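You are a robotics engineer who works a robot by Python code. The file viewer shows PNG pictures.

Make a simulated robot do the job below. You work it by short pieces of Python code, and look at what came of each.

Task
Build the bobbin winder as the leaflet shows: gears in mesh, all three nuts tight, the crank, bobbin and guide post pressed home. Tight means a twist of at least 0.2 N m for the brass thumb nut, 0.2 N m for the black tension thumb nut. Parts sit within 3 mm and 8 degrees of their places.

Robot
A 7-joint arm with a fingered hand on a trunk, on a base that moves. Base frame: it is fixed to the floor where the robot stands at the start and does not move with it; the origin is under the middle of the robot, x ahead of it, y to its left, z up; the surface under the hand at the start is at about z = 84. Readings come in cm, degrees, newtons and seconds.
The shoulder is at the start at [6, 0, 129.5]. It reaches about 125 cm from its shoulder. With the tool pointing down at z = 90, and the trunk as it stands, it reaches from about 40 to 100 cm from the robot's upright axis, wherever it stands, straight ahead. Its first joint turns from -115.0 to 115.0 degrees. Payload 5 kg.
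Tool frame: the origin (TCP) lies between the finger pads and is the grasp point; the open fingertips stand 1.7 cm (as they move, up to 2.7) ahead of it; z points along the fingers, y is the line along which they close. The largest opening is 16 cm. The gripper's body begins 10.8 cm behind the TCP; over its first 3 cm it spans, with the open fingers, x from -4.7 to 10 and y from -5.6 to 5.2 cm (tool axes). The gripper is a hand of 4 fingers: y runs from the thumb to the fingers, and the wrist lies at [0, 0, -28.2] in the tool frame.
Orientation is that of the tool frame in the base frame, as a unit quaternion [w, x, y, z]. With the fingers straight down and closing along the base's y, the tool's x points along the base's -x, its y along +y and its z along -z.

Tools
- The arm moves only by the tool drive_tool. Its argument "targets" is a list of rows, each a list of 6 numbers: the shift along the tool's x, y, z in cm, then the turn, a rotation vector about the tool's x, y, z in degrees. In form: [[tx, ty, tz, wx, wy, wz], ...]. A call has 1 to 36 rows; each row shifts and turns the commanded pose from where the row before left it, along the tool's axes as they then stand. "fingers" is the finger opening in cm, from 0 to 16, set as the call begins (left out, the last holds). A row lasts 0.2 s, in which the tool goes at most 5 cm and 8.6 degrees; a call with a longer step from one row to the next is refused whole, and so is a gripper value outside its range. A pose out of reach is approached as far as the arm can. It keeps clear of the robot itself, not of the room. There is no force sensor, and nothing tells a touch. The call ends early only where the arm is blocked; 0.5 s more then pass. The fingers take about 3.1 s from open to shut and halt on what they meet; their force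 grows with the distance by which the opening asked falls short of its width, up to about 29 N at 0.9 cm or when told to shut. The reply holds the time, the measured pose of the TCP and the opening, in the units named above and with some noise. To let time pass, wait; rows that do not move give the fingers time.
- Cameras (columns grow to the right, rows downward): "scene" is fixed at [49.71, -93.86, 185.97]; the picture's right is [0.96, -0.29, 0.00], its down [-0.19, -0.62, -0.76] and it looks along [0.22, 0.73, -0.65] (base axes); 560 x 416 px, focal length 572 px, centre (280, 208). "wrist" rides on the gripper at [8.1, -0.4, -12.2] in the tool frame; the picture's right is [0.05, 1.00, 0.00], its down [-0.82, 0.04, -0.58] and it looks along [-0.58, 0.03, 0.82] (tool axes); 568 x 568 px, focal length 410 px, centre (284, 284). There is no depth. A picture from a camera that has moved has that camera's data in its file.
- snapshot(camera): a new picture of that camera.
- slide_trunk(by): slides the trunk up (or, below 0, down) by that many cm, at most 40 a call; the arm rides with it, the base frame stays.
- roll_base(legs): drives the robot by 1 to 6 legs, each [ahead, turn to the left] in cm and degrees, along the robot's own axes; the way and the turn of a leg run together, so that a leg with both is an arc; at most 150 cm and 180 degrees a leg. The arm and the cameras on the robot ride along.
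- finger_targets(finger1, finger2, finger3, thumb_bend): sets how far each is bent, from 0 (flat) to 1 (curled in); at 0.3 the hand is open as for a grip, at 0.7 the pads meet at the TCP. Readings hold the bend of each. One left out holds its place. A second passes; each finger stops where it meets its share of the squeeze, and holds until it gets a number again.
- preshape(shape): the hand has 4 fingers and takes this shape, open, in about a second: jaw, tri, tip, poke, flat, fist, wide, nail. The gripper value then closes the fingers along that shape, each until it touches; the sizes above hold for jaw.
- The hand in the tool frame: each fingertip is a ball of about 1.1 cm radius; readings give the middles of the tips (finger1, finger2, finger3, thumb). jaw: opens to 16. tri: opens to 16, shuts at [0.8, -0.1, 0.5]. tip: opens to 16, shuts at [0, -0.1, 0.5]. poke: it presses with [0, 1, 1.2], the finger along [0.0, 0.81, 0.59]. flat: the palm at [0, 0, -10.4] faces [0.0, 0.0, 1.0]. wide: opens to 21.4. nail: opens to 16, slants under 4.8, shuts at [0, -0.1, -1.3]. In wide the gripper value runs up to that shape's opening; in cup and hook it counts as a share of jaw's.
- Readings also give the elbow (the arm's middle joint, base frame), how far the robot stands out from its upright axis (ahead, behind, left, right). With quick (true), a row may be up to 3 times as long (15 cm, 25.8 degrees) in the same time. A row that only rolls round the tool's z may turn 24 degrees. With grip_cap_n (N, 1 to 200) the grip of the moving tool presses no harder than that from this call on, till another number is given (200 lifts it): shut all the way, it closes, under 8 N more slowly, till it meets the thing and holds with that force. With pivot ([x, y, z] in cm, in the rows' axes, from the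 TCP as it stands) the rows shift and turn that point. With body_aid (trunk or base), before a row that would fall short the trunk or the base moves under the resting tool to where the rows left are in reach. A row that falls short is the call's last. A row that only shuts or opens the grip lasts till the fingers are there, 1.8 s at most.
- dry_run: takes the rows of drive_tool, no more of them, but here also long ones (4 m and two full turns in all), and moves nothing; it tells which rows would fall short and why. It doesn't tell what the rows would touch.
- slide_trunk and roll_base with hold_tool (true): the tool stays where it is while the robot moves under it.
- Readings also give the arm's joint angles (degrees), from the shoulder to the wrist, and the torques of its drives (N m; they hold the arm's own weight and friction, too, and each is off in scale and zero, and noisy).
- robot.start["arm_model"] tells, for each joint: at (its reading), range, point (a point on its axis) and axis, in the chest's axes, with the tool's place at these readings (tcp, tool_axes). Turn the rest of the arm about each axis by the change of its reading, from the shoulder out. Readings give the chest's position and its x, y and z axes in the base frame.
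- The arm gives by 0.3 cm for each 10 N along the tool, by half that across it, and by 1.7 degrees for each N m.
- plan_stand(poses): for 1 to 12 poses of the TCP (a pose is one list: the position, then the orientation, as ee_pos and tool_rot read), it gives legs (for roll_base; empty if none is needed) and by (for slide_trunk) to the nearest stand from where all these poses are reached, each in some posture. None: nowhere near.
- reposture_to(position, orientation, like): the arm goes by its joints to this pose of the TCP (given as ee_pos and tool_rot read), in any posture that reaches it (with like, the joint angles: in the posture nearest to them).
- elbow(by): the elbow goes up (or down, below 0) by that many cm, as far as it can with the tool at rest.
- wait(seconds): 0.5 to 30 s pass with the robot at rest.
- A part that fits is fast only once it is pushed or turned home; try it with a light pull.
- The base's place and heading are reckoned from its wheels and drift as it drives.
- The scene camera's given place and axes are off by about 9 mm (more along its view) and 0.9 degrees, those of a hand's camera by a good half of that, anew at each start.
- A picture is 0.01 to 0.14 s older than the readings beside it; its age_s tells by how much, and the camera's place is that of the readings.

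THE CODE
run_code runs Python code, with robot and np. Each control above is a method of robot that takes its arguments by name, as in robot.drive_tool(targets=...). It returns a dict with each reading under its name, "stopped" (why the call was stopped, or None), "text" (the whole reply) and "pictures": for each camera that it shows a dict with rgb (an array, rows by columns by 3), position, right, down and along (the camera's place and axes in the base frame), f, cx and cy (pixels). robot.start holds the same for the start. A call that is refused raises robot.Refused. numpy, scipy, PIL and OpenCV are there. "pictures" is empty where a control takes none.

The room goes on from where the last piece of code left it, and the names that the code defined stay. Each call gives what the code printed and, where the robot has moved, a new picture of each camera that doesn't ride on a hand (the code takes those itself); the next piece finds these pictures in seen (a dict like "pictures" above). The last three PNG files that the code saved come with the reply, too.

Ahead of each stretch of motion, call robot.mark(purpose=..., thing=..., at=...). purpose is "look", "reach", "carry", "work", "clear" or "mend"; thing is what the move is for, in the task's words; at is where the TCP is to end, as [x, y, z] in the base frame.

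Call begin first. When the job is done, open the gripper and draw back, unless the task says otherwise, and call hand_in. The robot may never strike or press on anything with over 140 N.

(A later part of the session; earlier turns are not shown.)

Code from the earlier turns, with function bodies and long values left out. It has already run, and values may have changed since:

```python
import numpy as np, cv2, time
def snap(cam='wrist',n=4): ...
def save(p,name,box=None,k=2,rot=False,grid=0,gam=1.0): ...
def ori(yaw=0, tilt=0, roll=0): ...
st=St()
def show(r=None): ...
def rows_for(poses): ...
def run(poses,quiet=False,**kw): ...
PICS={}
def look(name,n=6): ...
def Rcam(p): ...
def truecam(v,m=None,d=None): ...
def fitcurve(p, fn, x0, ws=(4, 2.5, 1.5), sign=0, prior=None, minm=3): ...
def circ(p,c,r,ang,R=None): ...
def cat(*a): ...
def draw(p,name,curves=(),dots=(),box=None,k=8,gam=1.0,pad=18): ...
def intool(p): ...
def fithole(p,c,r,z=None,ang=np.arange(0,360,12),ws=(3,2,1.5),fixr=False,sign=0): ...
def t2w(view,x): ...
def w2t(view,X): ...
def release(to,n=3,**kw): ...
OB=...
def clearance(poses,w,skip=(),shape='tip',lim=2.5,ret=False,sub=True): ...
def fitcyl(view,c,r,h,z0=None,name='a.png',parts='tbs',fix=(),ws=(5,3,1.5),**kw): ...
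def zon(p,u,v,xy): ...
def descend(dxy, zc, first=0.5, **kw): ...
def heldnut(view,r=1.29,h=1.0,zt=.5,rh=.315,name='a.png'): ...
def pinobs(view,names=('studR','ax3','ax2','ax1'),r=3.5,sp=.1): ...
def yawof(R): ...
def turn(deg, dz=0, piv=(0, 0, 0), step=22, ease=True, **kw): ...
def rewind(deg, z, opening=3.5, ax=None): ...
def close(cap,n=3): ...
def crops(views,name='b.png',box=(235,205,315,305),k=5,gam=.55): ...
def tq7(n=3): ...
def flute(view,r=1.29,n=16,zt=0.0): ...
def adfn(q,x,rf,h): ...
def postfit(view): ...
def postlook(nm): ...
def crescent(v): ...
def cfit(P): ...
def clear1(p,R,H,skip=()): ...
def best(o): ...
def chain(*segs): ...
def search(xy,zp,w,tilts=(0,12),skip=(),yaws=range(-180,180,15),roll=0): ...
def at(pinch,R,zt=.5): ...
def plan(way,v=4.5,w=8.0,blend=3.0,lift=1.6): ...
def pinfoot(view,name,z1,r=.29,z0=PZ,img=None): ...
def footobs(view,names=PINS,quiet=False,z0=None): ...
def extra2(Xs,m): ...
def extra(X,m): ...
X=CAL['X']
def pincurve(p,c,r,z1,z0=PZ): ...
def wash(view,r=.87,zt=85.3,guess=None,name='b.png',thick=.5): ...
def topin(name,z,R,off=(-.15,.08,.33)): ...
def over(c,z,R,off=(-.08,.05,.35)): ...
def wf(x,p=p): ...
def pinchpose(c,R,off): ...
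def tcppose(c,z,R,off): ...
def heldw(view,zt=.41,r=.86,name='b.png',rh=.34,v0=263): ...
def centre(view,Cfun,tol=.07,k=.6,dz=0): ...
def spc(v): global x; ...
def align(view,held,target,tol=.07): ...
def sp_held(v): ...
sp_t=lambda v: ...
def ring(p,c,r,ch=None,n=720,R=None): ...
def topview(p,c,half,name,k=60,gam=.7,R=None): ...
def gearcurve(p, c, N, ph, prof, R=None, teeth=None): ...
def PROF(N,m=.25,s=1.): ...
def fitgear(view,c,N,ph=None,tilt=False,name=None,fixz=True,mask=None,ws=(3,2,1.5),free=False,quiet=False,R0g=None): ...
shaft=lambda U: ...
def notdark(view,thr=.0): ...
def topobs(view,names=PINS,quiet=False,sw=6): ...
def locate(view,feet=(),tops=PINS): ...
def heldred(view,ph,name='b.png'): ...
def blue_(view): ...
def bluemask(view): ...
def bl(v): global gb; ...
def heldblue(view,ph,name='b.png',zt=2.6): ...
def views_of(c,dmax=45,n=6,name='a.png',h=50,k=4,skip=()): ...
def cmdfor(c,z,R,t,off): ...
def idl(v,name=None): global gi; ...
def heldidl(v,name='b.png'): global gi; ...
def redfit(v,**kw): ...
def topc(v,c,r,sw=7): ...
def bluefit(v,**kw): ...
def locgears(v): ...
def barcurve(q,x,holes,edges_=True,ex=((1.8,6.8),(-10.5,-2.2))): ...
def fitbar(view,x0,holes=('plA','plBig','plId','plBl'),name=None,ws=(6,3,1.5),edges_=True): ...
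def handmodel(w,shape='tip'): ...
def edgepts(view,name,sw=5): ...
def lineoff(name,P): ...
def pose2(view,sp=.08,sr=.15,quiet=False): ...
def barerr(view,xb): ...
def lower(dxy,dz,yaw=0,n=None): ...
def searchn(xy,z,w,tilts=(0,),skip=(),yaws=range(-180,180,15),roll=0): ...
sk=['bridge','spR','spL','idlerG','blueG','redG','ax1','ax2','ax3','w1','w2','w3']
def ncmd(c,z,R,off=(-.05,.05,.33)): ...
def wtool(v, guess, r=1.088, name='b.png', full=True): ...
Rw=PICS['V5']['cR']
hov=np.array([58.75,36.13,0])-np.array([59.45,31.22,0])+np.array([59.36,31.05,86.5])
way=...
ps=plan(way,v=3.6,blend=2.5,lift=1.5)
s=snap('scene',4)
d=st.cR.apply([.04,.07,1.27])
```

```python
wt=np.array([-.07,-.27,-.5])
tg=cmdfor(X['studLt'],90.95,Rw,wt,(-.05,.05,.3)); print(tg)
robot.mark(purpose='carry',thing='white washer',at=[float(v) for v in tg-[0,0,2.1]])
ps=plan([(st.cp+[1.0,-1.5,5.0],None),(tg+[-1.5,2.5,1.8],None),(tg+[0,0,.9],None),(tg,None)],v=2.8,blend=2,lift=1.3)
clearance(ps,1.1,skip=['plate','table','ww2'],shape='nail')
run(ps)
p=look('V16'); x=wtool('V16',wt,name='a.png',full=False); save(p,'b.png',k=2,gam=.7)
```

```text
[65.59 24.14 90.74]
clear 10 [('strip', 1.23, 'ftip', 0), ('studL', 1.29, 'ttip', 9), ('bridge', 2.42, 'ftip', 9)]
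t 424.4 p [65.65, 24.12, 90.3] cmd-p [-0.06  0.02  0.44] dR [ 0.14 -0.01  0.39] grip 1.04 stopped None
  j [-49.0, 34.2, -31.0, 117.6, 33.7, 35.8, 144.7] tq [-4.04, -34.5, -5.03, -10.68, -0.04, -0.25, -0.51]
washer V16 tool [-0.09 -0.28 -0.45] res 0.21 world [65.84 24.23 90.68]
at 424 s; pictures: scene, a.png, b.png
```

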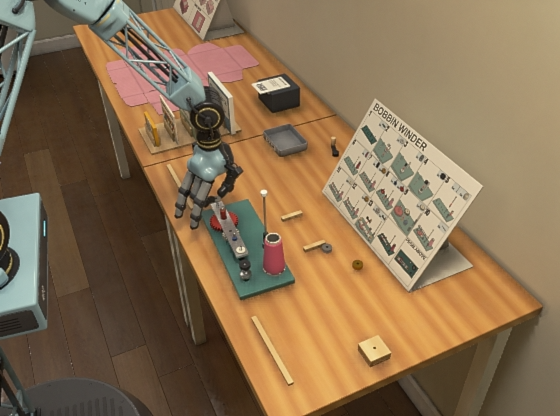

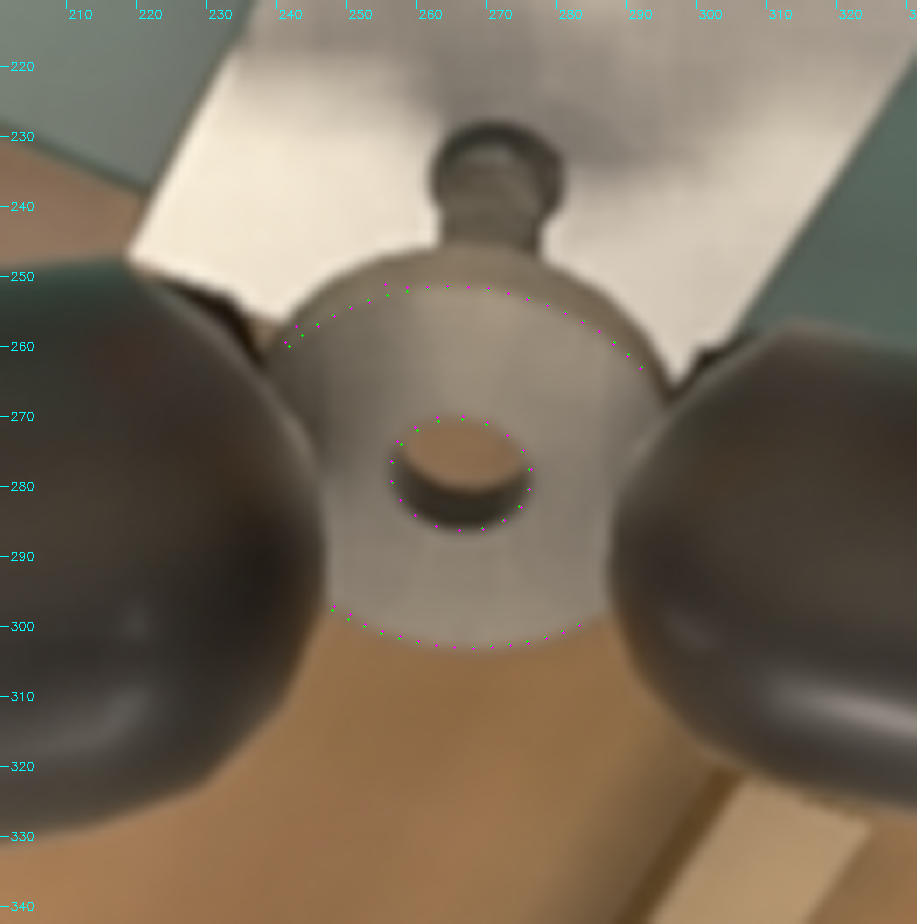

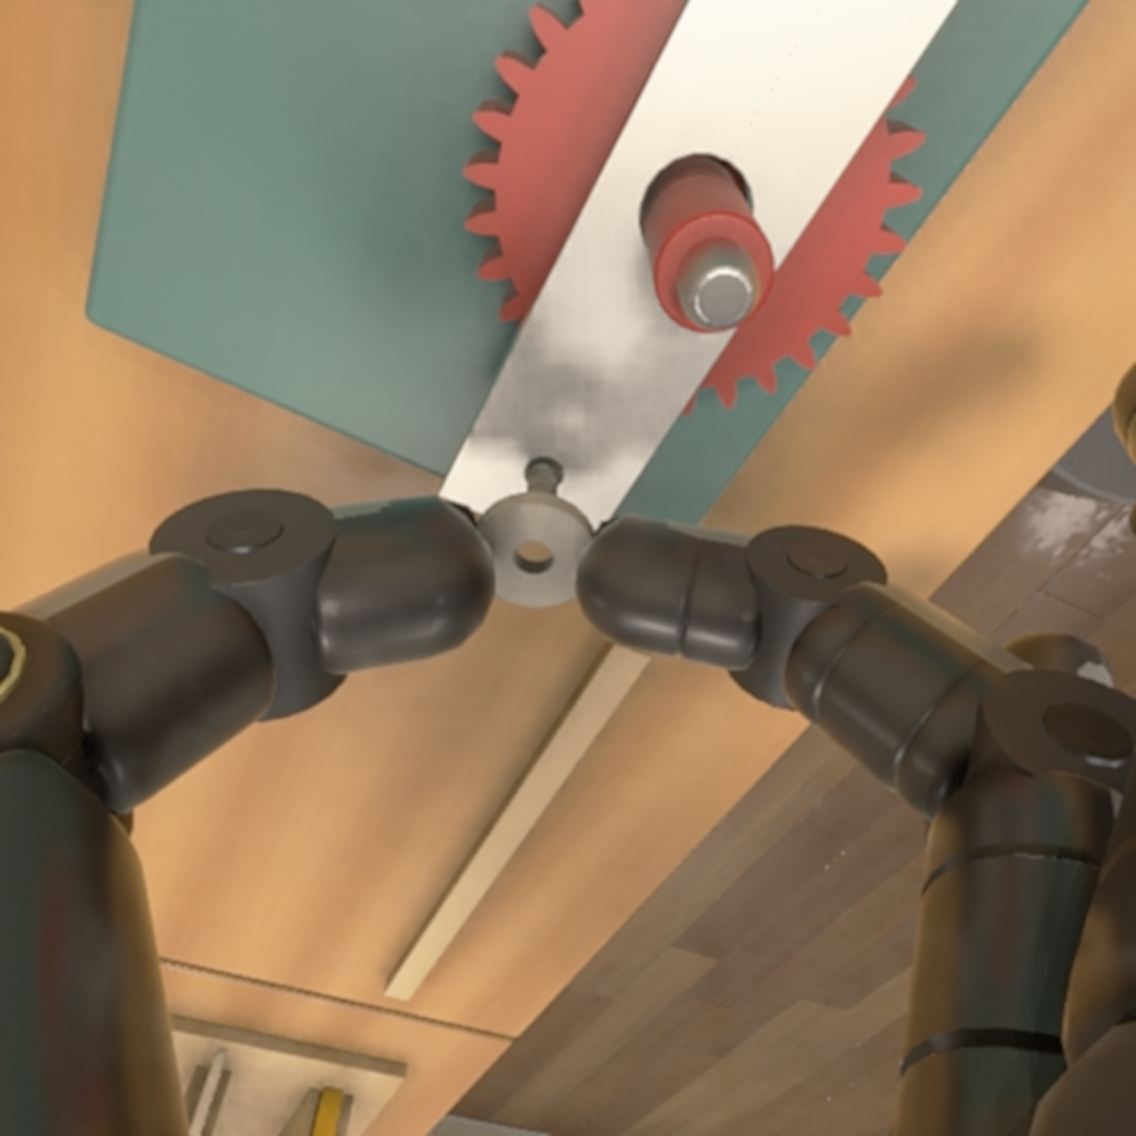

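```python
def holeat(v,name,z=88.42,r=.39,ang=None,out='a.png'):
    p=truecam(v); a0=yawof(PICS[v]['cR'])+180
    ang=a0+np.arange(-110,111,8) if ang is None else ang
    C,rr,E,res=fithole(p,np.r_[X[name+'f'][:2],z],r,ang=ang,ws=(4,2,1.5)); print(name,'hole',C,round(rr,3),'res',round(res,2),'model',X[name+'f'][:2])
    if out: draw(p,out,[circ(p,C,rr,np.arange(0,360,10))[0],circ(p,np.r_[X[name+'f'][:2],z],.29,np.arange(0,360,15))[0]],[E],k=12,pad=22,gam=.7)
    return C
C1=holeat('V16','studL')
C2=holeat('V16','ax1',r=.85,out='b.png')
try:
    pose2('V16'); C1=holeat('V16','studL'); C2=holeat('V16','ax1',r=.85,out='b.png'); print(t2w('V16',[-.08,-.28,-.48]))
except Exception as e: print(e)
```

```text
studL hole [65.9  24.03 88.42] 0.342 res 0.55 model [65.84 24.26]
ax1 hole [66.19 18.89 88.42] 0.889 res 0.38 model [66.33 18.95]
pose2 V16 [-0.05  0.13  0.12  0.03 -0.03 -0.  ] {'front': 25, 'back': 15, 'left': 45} cost 2.5 tcp [65.59 24.16 90.34]
studL hole [65.86 24.11 88.42] 0.377 res 0.03 model [65.84 24.26]
ax1 hole [66.33 18.83 88.42] 0.888 res 0.12 model [66.33 18.95]
[65.79 24.35 90.83]
at 424 s; pictures: a.png, b.png
```

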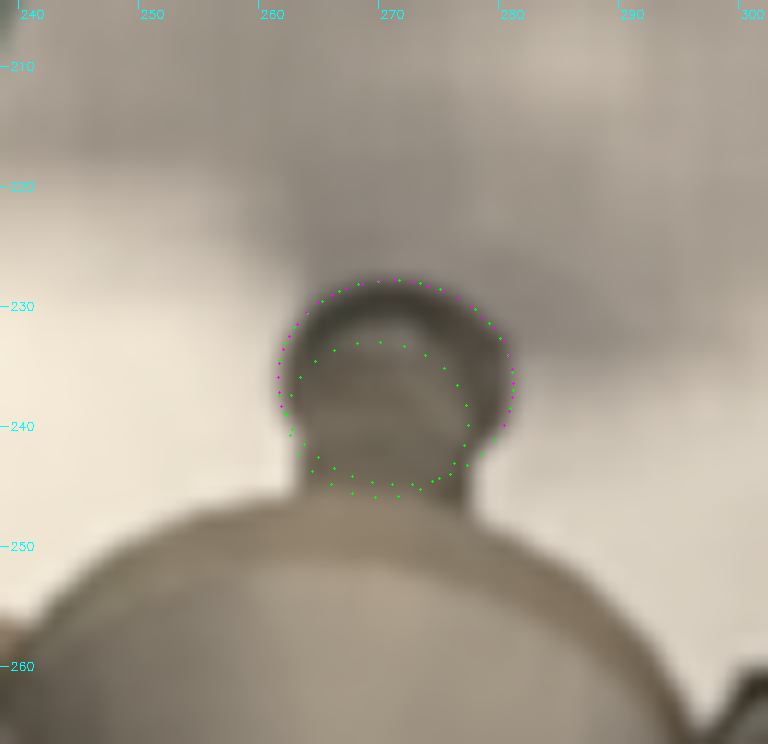

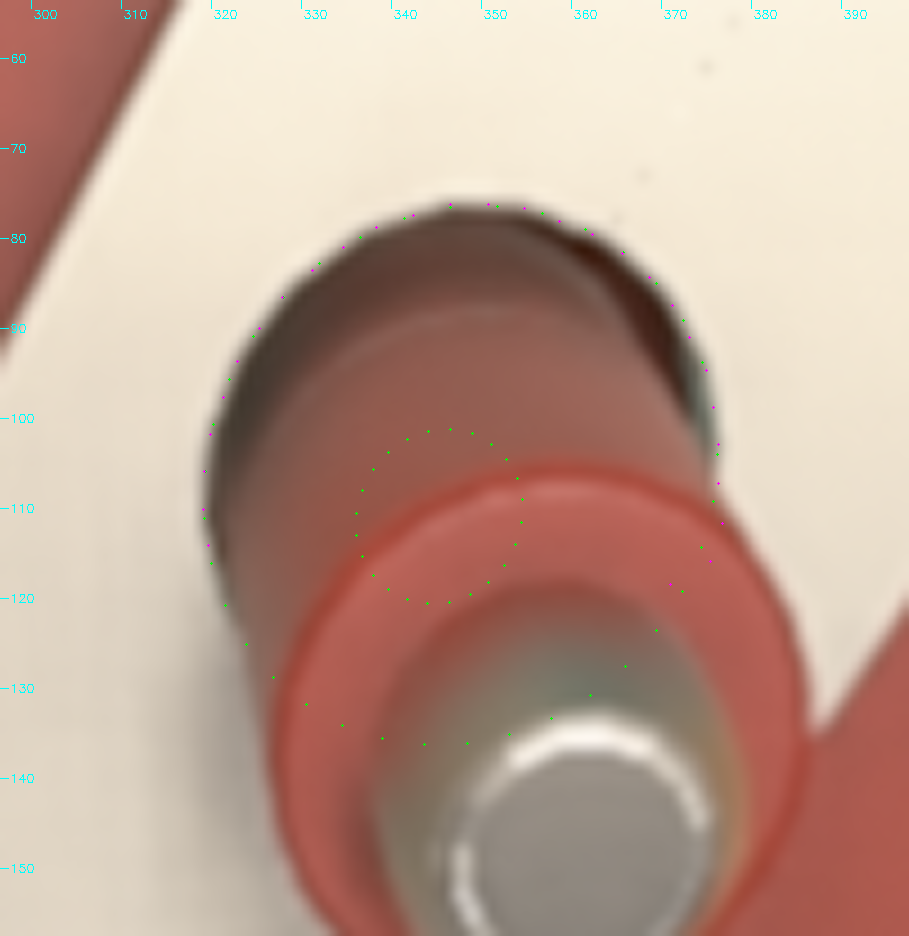

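```python
lower((.04,-.09),-.85)
p=look('V17'); crops(['V16','V17'],box=(225,205,315,315),k=6,gam=.7)
```

```text
t 425.5 p [65.72, 23.85, 89.68] cmd-p [-0.09  0.2   0.21] dR [0.29 0.03 0.39] grip 1.03 stopped None
  j [-48.4, 34.8, -30.5, 117.8, 34.3, 35.0, 144.1] tq [-3.51, -34.76, -4.82, -10.04, 0.2, -0.17, -0.62]
at 425 s; pictures: scene, b.png
```

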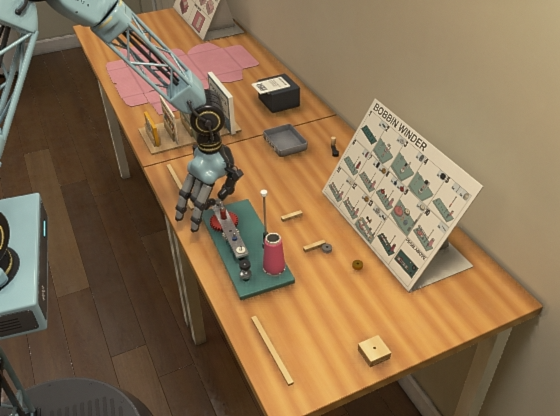

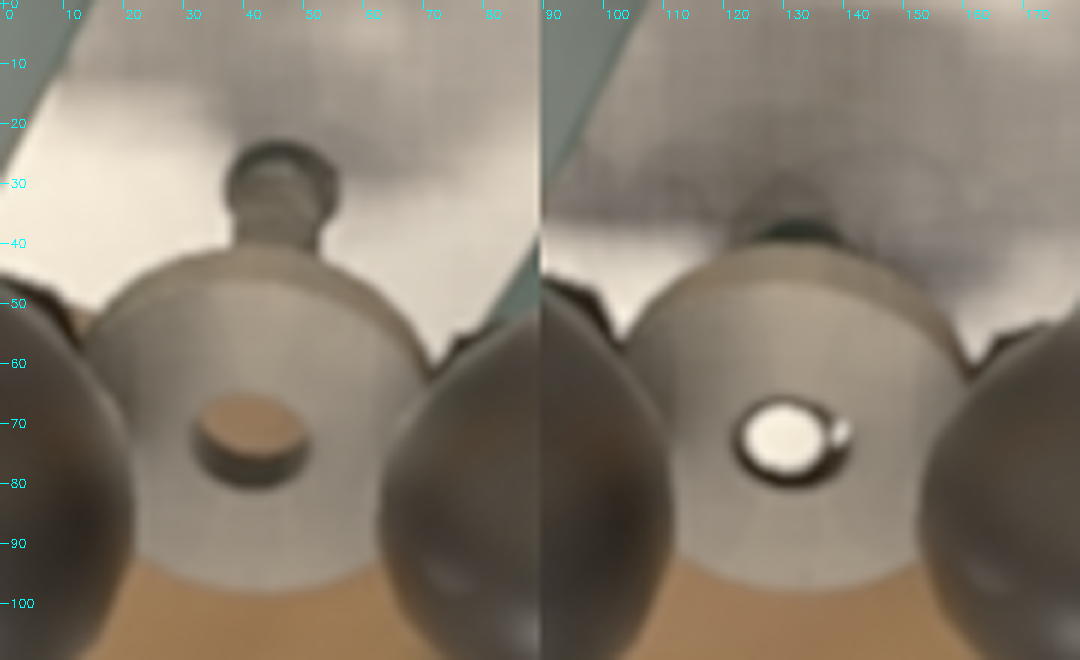

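```python
lower((.02,.07),-.9)
p=look('V18'); crops(['V17','V18'],box=(225,205,315,315),k=6,gam=.7)
```

```text
t 426.4 p [65.56, 24.04, 88.75] cmd-p [0.09 0.08 0.24] dR [0.29 0.03 0.39] grip 1.03 stopped None
  j [-47.9, 35.6, -29.8, 117.8, 35.1, 34.1, 143.5] tq [-4.09, -35.84, -2.63, -9.85, 0.25, 0.07, -0.54]
at 426 s; pictures: scene, b.png
```

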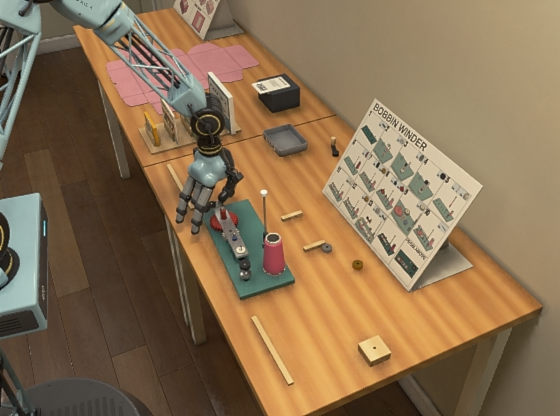

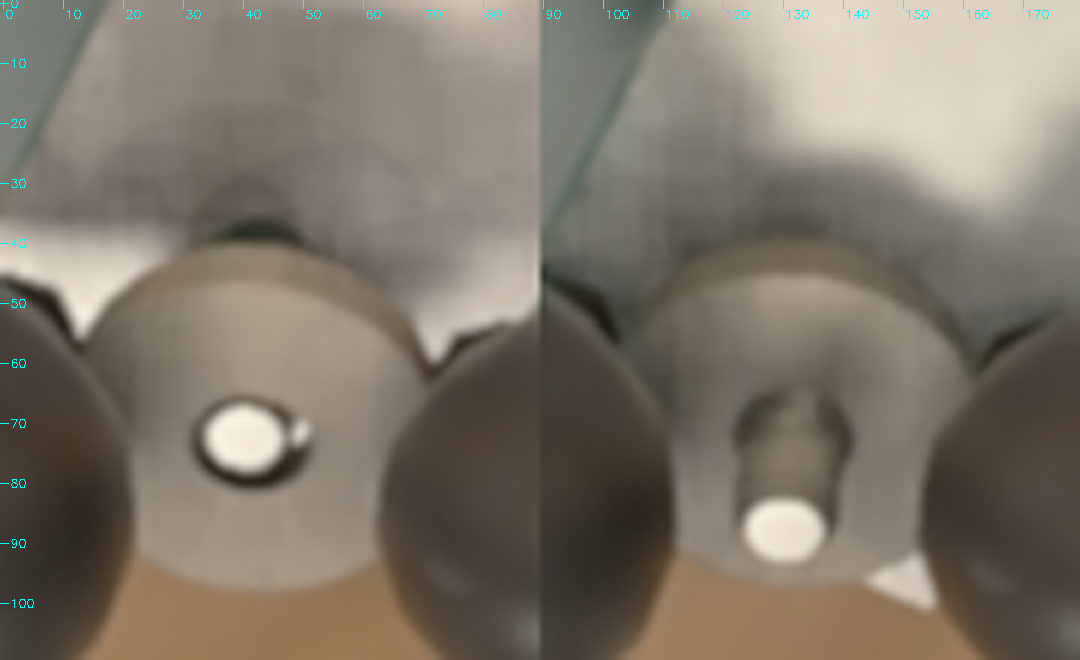

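```python
views_of(np.array([72.75,50.97,85.0]),name='a.png',h=32,k=6)
views_of(np.array([94.22,-4.58,85.0]),name='b.png',h=36,k=5)
save(PICS['L1'],'c.png',k=2,gam=.9)
```

```text
[(14.8, 'Q6'), (16.5, 'W2'), (19.6, 'W1'), (20.9, 'R1'), (30.7, 'Q11'), (30.7, 'Q12'), (33.3, 'Q10'), (34.3, 'Q8'), (34.4, 'B34'), (34.4, 'Q9'), (35.5, 'B33'), (35.6, 'R6'), (35.7, 'R5'), (36.7, 'R4'), (37.6, 'R3'), (37.9, 'R2'), (39.2, 'K5'), (40.5, 'K4'), (41.0, 'A0')]
[(26.1, 'C3'), (27.4, 'H4'), (27.5, 'H3'), (27.6, 'H5'), (29.7, 'H6'), (29.7, 'H7'), (30.6, 'H2'), (32.2, 'C1'), (34.0, 'N7'), (35.8, 'H1'), (36.8, 'Q5'), (39.3, 'Q4'), (40.0, 'Q3')]
at 426 s; pictures: a.png, b.png, c.png
```

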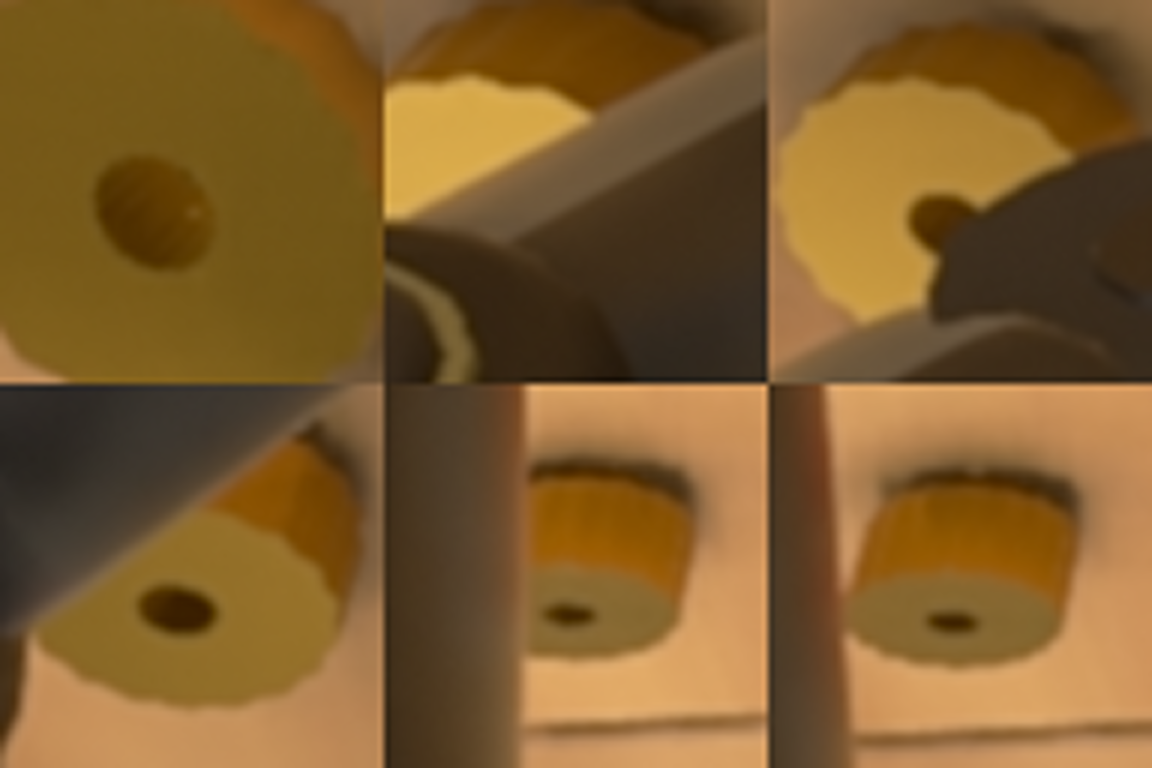

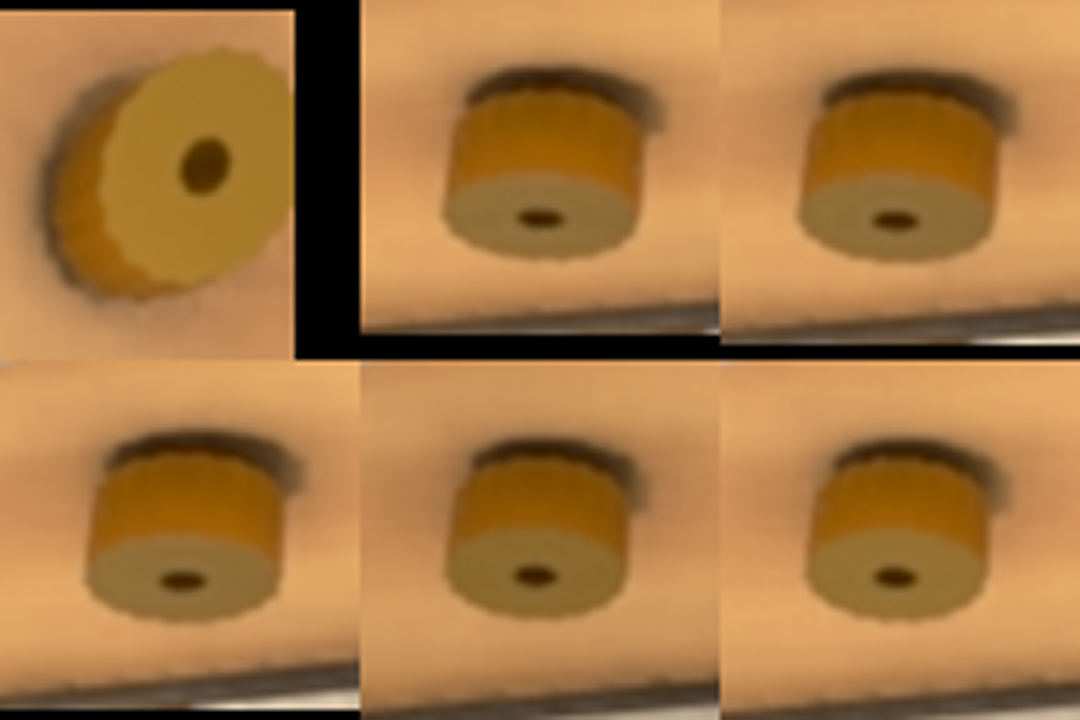

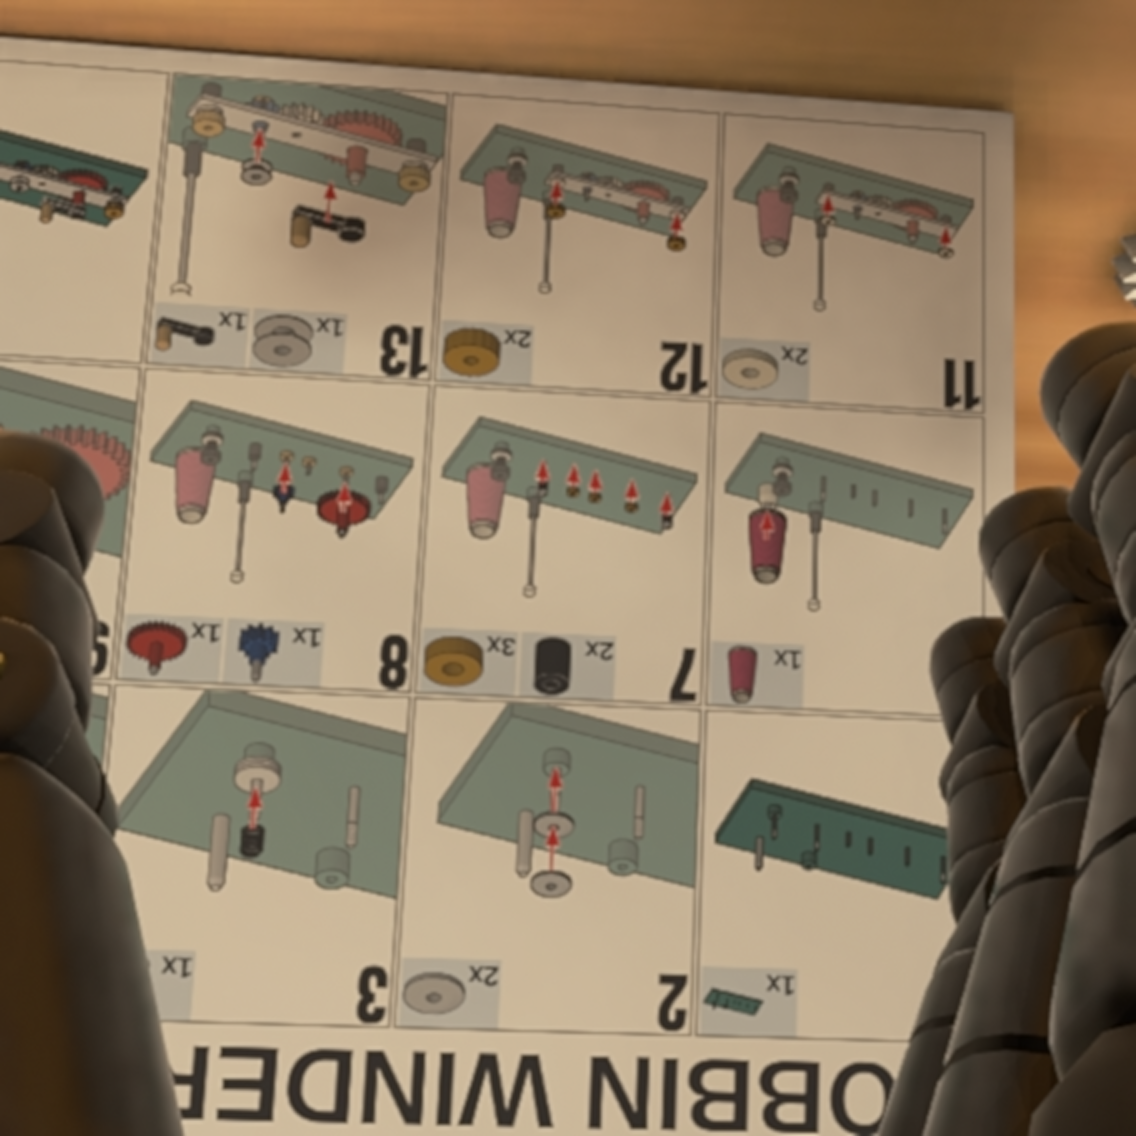

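```python
OB.pop('ww2',None)
OB['wwR']=(*X['studRf'][:2],1.09,88.82); OB['wwL']=(*X['studLf'][:2],1.09,88.82)
sk2=sk+['wwR','wwL']
x=fitcyl('Q6',[72.75,50.97],1.28,1.1,z0=84.25,name='a.png',parts='t')
x=fitcyl('H4',[94.22,-4.58],1.28,1.15,z0=84.28,name='b.png')
print('brassL pick'); searchn([72.75,50.97],84.85,3.3,tilts=(0,),skip=['brassL'],yaws=range(-255,0,15),roll=-3)
print('studL'); searchn(X['studLf'],90.2,3.0,tilts=(0,),skip=sk2+['studL'],yaws=range(-285,30,15),roll=-3)
print('brassR pick'); searchn([94.22,-4.58],84.85,3.3,tilts=(0,10),skip=['brassR'],yaws=range(-210,120,15),roll=-3)
for ro in (-4,0,4):
    print('studR',ro); searchn(X['studRf'],90.3,2.6,tilts=(0,6,12),skip=sk2+['studR'],yaws=range(-70,-10,5),roll=ro)
```

```text
cyl Q6 [72.862, 51.003, 1.304, 1.109] res 0.47
cyl H4 [93.874, -4.482, 1.291, 1.306] res 0.16
brassL pick
 tilt 0 -255:1.9 -240:2.0 -225:2.8 -210:4.5 -195:4.2 -180:3.7 -165:3.7 -150:4.2 -135:4.9 -120:3.1 -105:2.1 -90:1.5(rack) -75:1.4(rack) -60:1.9 -45:1.2(rack) -30:-0.6(rack) -15:-1.6(rack)
studL
 tilt 0 -285:3.1 -270:3.8 -255:3.7 -240:3.0 -225:2.2 -210:1.1(red) -195:-0.2(red) -180:-1.3(red) -165:-1.1(red) -150:0.2(red) -135:1.5(red) -120:2.5 -105:3.3 -90:3.9 -75:3.6 -60:2.9 -45:2.0 -30:1.0(red) -15:-0.2(red) 0:-1.0(red) 15:-0.9(red)
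brassR pick
 tilt 0 -210:1.8 -195:2.7 -180:2.1 -165:0.6(leafl) -150:-1.5(leafl) -135:-1.7(leafl) -120:-1.8(leafl) -105:-1.7(leafl) -90:-1.7(leafl) -75:-1.8(leafl) -60:-1.7(leafl) -45:-1.8(leafl) -30:-1.7(leafl) -15:-1.6(leafl) 0:0.1(bobbi) 15:-2.0(bobbi) 30:-0.8(batte) 45:-1.8(batte) 60:-1.0(bobbi) 75:0.5(leafl) 90:0.1(leafl) 105:0.1(leafl)
 tilt 10 -210:1.5(leafl) -195:0.1(leafl) -180:-0.6(leafl) -165:-0.7(leafl) -150:-1.6(leafl) -135:-1.8(leafl) -120:-1.6(leafl) -105:-1.7(leafl) -90:-1.7(leafl) -75:-1.8(leafl) -60:-1.8(leafl) -45:-1.7(leafl) -30:-1.6(leafl) -15:-1.6(leafl) 0:-0.2(bobbi) 15:-2.0(batte) 30:-1.3(batte) 45:-1.3(batte) 60:-0.9(bobbi) 75:0.6(leafl) 90:0.2(leafl) 105:0.1(leafl)
studR -4
 tilt 0 -70:-1.4(post) -65:-0.8(post) -60:-0.3(knob) -55:-0.8(post) -50:-1.4(post) -45:-1.3(post) -40:-1.0(knob) -35:-0.9(knob) -30:-0.8(knob) -25:-0.6(knob) -20:-0.3(knob) -15:-0.1(red)
 tilt 6 -70:-0.9(post) -65:-0.3(post) -60:-1.0(post) -55:-1.6(post) -50:-1.0(post) -45:-0.4(post) -40:-0.1(knob) -35:0.1(knob) -30:0.4(knob) -25:0.7(knob) -20:0.6(tnut) -15:-0.1(red)
 tilt 12 -70:-0.5(post) -65:-1.1(post) -60:-1.4(post) -55:-0.9(post) -50:-0.2(post) -45:0.4(post) -40:1.0(post) -35:1.4(knob) -30:1.2(blue) -25:0.9(blue) -20:0.6(blue) -15:-0.2(red)
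studR 0
 tilt 0 -70:-1.1(post) -65:-0.7(post) -60:-0.2(post) -55:-0.8(post) -50:-1.4(post) -45:-1.3(post) -40:-0.7(post) -35:-0.2(knob) -30:-0.2(knob) -25:-0.2(knob) -20:-0.1(knob) -15:-0.1(red)
 tilt 6 -70:-0.7(post) -65:-0.3(post) -60:-0.9(post) -55:-1.5(post) -50:-1.0(post) -45:-0.4(post) -40:0.1(post) -35:0.7(post) -30:0.8(knob) -25:0.6(tnut) -20:0.3(tnut) -15:-0.2(red)
 tilt 12 -70:-0.4(post) -65:-1.1(post) -60:-1.5(post) -55:-0.9(post) -50:-0.2(post) -45:0.4(post) -40:1.0(post) -35:1.4(tnut) -30:1.0(tnut) -25:0.7(tnut) -20:0.4(tnut) -15:-0.3(red)
studR 4
 tilt 0 -70:-0.8(post) -65:-0.5(post) -60:-0.2(post) -55:-0.8(post) -50:-1.4(post) -45:-1.2(post) -40:-0.7(post) -35:-0.2(post) -30:0.3(post) -25:0.2(tnut) -20:-0.1(tnut) -15:-0.3(tnut)
 tilt 6 -70:-0.4(post) -65:-0.3(post) -60:-0.9(post) -55:-1.5(post) -50:-1.0(post) -45:-0.4(post) -40:0.1(post) -35:0.7(post) -30:0.6(tnut) -25:0.3(tnut) -20:-0.0(tnut) -15:-0.2(tnut)
 tilt 12 -70:-0.4(post) -65:-1.1(post) -60:-1.4(post) -55:-0.8(post) -50:-0.2(post) -45:0.4(post) -40:1.0(post) -35:1.2(tnut) -30:0.8(tnut) -25:0.4(tnut) -20:0.1(tnut) -15:-0.5(red)
at 426 s; pictures: a.png, b.png
```

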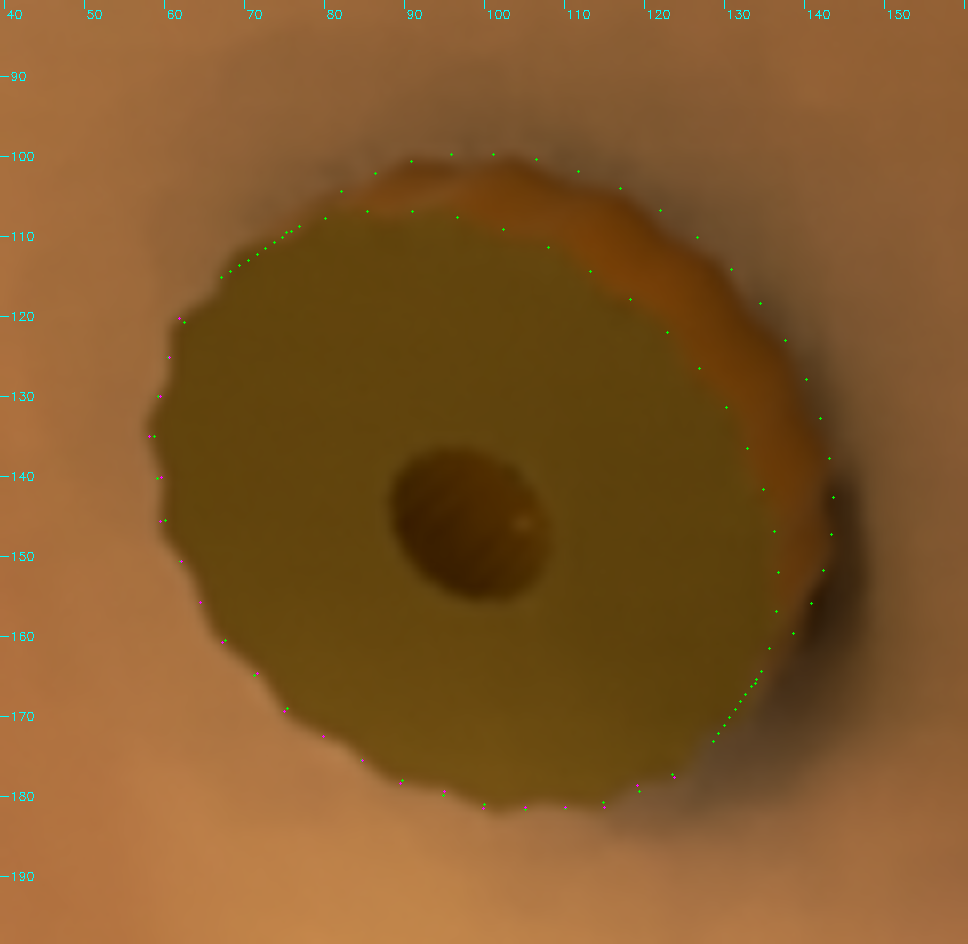

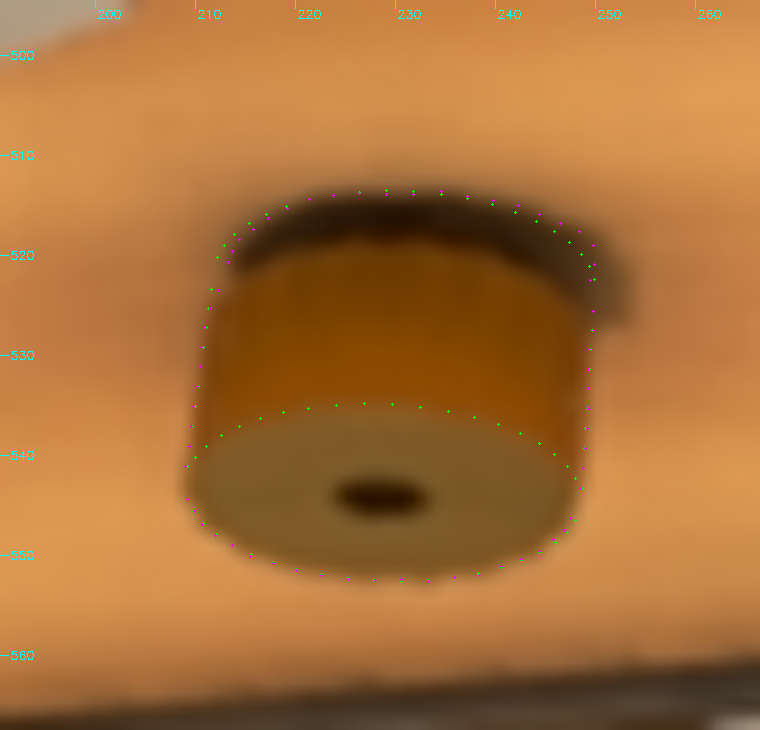

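```python
for ro in (-6,-3,0):
    print('studR',ro); searchn(X['studRf'],90.3,2.6,tilts=(-6,0,4),skip=sk2+['studR'],yaws=range(-295,-250,4),roll=ro)
views_of(np.array([89.33,3.48,84.8]),name='a.png',h=45,k=4)
views_of(np.array([106.7,44,85.8]),name='b.png',h=60,k=3,dmax=60)
```

```text
studR -6
 tilt -6 -295:-0.2(cone2) -291:0.2(cone2) -287:0.5(cone2) -283:0.9(cone2) -279:0.6(post) -275:0.2(post) -271:-0.2(post) -267:-0.6(post) -263:-0.9(post) -259:-1.0(post) -255:-1.0(post) -251:-0.7(post)
 tilt 0 -295:-0.5(cone2) -291:-0.2(cone2) -287:0.1(cone2) -283:0.5(cone2) -279:0.8(cone2) -275:0.8(post) -271:0.4(post) -267:-0.1(post) -263:-0.4(post) -259:-0.8(post) -255:-1.0(post) -251:-1.0(post)
 tilt 4 -295:-0.7(cone2) -291:-0.5(cone2) -287:-0.2(cone2) -283:0.2(cone2) -279:0.5(cone2) -275:0.9(cone2) -271:0.7(post) -267:0.3(post) -263:-0.1(post) -259:-0.5(post) -255:-0.8(post) -251:-1.0(post)
studR -3
 tilt -6 -295:-0.4(cone2) -291:-0.2(knob) -287:0.1(knob) -283:0.3(knob) -279:0.6(post) -275:0.2(post) -271:-0.3(post) -267:-0.7(post) -263:-1.1(post) -259:-1.3(post) -255:-1.3(post) -251:-1.0(post)
 tilt 0 -295:-0.8(cone2) -291:-0.5(cone2) -287:-0.1(cone2) -283:0.3(cone2) -279:0.6(knob) -275:0.7(post) -271:0.3(post) -267:-0.2(post) -263:-0.6(post) -259:-1.0(post) -255:-1.2(post) -251:-1.3(post)
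 tilt 4 -295:-1.0(cone2) -291:-0.7(cone2) -287:-0.4(cone2) -283:-0.0(cone2) -279:0.4(cone2) -275:0.8(cone2) -271:0.7(post) -267:0.2(post) -263:-0.2(post) -259:-0.7(post) -255:-1.0(post) -251:-1.3(post)
studR 0
 tilt -6 -295:-1.0(knob) -291:-0.8(knob) -287:-0.6(knob) -283:-0.3(knob) -279:-0.1(knob) -275:0.2(post) -271:-0.3(post) -267:-0.7(post) -263:-1.2(post) -259:-1.5(post) -255:-1.5(post) -251:-1.2(post)
 tilt 0 -295:-1.1(cone2) -291:-0.7(cone2) -287:-0.3(cone2) -283:-0.1(knob) -279:-0.0(knob) -275:0.1(knob) -271:0.3(post) -267:-0.2(post) -263:-0.7(post) -259:-1.1(post) -255:-1.5(post) -251:-1.5(post)
 tilt 4 -295:-1.3(cone2) -291:-1.0(cone2) -287:-0.6(cone2) -283:-0.2(cone2) -279:0.3(knob) -275:0.3(knob) -271:0.3(knob) -267:0.1(post) -263:-0.3(post) -259:-0.8(post) -255:-1.2(post) -251:-1.6(post)
[(15.7, 'U1'), (24.6, 'H4'), (24.7, 'H3'), (24.9, 'H5'), (26.9, 'H6'), (26.9, 'H7'), (27.8, 'H2'), (29.5, 'H10'), (29.5, 'H11'), (29.8, 'H9'), (31.0, 'Q5'), (31.2, 'H8'), (33.0, 'H1'), (33.5, 'Q4'), (34.2, 'Q3'), (35.5, 'P9'), (35.5, 'P11'), (35.5, 'P12'), (35.5, 'P13'), (35.5, 'P14'), (35.6, 'P8'), (35.9, 'P10'), (36.4, 'P7'), (37.1, 'P6'), (39.3, 'P5')]
[(59.7, 'A0')]
at 426 s; pictures: a.png, b.png
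```

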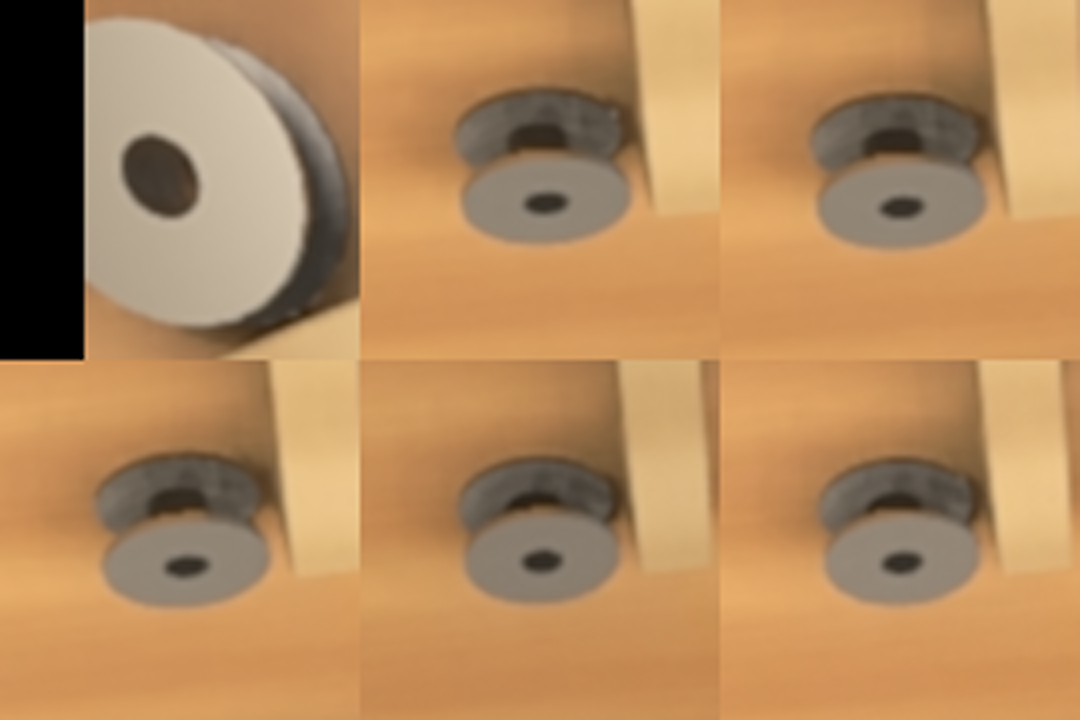

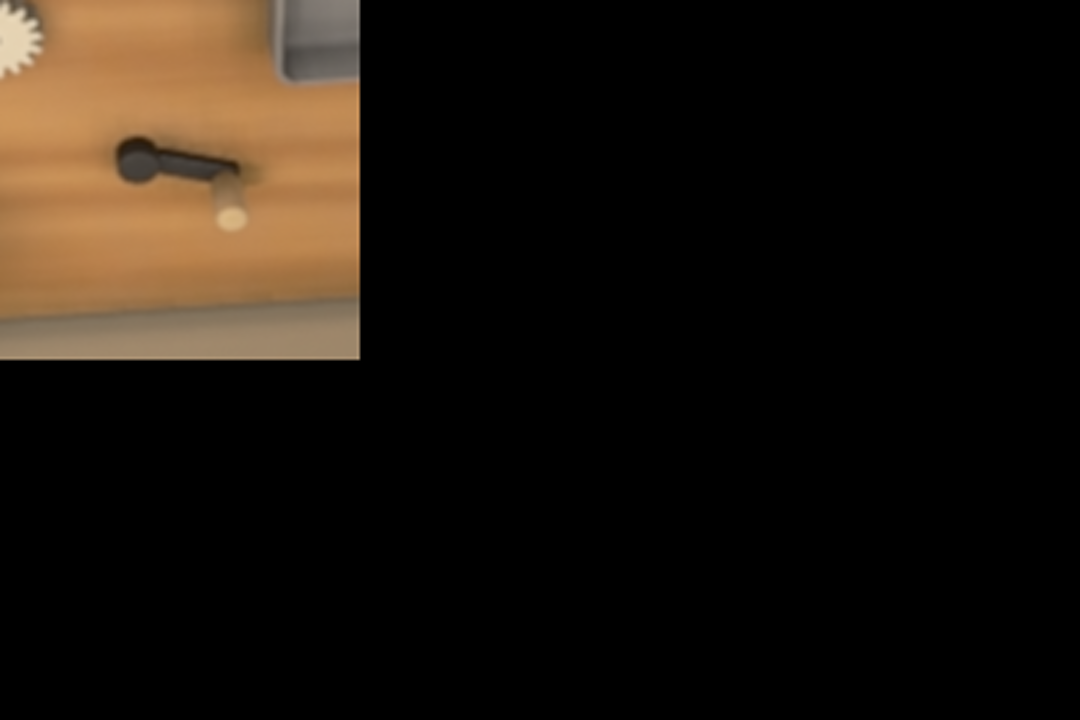

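```python
BR=np.array([94.22,-4.58,85.4]); OB['brassR']=(94.22,-4.58,1.3,85.4)
Rn=ori(-195,0,-4)
hov=cmdfor(BR,85.4,Rn,[0,-.15,1.2],(-.05,.05,.45)); print(hov)
way=[(st.cp+[.3,.3,3.6],None),(np.array([78,26.5,95]),ori(-228,0,-3)),(np.array([89,19,95]),ori(-212,0,-4)),(hov+[-1.2,5,6],Rn),(hov+[0,0,1.5],Rn),(hov,Rn)]
ps=plan(way,v=4.2,blend=4,lift=1.5)
clearance([(st.cp,st.cR)]+ps,3.4,skip=['plate','table','bridge','spL'],shape='nail',lim=3.5)
print(robot.dry_run(targets=rows_for(ps))['text'][:300])
```

```text
[94.11 -4.76 87.04]
clear 18 [('red', 0.21, 'idle', 5), ('wwL', 1.06, 'ttip', 0), ('studL', 1.23, 'ttip', 0), ('redG', 1.65, 'ftip', 0), ('brassR', 2.09, 'ftip', 17), ('ax1', 3.42, 'idle', 5), ('post', 3.42, 'idle', 8)]
every row is in reach
fingertips at the last pose, as now bent (base frame): [[94.4, -15.3, 85.9], [93.7, -6.4, 87.8], [88.6, -13.8, 85.9], [94.6, -2.9, 88.2]]
at 426 s; pictures: scene
```

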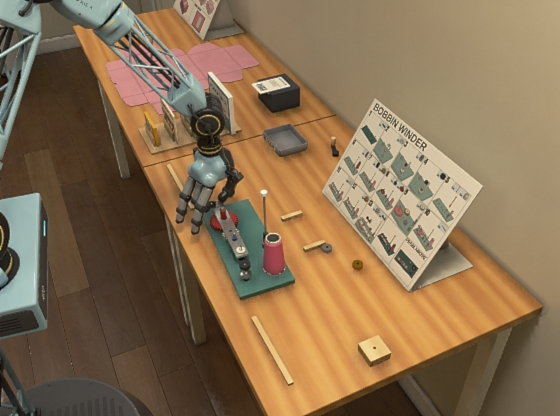

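```python
way=[(st.cp+[.3,.5,6.3],None),(np.array([78,28,97.5]),ori(-232,0,-3)),(np.array([90,20,96]),ori(-212,0,-4)),(hov+[-1.2,5,6],Rn),(hov+[0,0,1.5],Rn),(hov,Rn)]
ps=plan(way,v=4.2,blend=3.5,lift=1.5)
clearance([(st.cp,st.cR)]+ps,3.4,skip=['plate','table','bridge','spL'],shape='nail',lim=4.5)
```

```text
clear 19 [('wwL', 1.06, 'ttip', 0), ('studL', 1.23, 'ttip', 0), ('redG', 1.65, 'ftip', 0), ('brassR', 2.09, 'ftip', 18), ('red', 2.56, 'idle', 5), ('ax1', 3.73, 'ftip', 0), ('leaflet', 3.99, 'cam', 18), ('w1', 4.33, 'ftip', 0)]
at 426 s; pictures: none, as the robot has not moved
```

```python
robot.mark(purpose='clear',thing='white washer',at=[66,24.6,95])
release(3.4,3)
look('V19',3)
robot.mark(purpose='reach',thing='brass thumb nut',at=[94.15,-4.75,84.9])
run(ps)
p=look('T1'); crops(['V18','V19'],box=(215,205,325,315),k=5,gam=.7)
def ntool(v,guess,r=1.29,name='a.png',full=True,rh=.315,h=1.0):
    # nut top in the tool frame, depth from its size; level
    q=intool(PICS[v]); Rl=(Rcam(truecam(v))*Rcam(q).inv()).inv(); a0=np.degrees(np.arctan2(*Rl.inv().apply([1,0,0])[1::-1]))
    ang=np.arange(0,360,3) if full else a0+np.r_[np.arange(-50,51,2.5),180+np.arange(-32,33,2.5)]
    fn=lambda x:cat(circ(q,x,r,ang,Rl),circ(q,x,rh,np.arange(0,360,12),Rl))
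    x,E,res=fitcurve(q,fn,guess,ws=(7,3,2),prior=lambda x:[(x[2]-guess[2])*3]); print('nut',v,'tool',x,'res',round(res,2),'world',t2w(v,x))
    if name: draw(q,name,[fn(x)[0]],[E],k=7,pad=40,gam=.8)
    return x
x=ntool('T1',w2t('T1',BR)); save(p,'c.png',k=2,gam=.8)
```

```text
t 432.5 p [94.26, -4.76, 86.73] cmd-p [-0.15  0.    0.31] dR [ 0.05 -0.18 -0.17] grip 3.33 stopped None
  j [-6.7, 54.7, -19.3, 76.6, 25.0, 52.5, 84.3] tq [-4.68, -50.54, -4.51, -12.84, 0.12, -0.31, -0.46]
nut T1 tool [ 0.13 -0.16  1.18] res 0.37 world [94.33 -4.57 85.62]
at 432 s; pictures: scene, b.png, a.png, c.png
```

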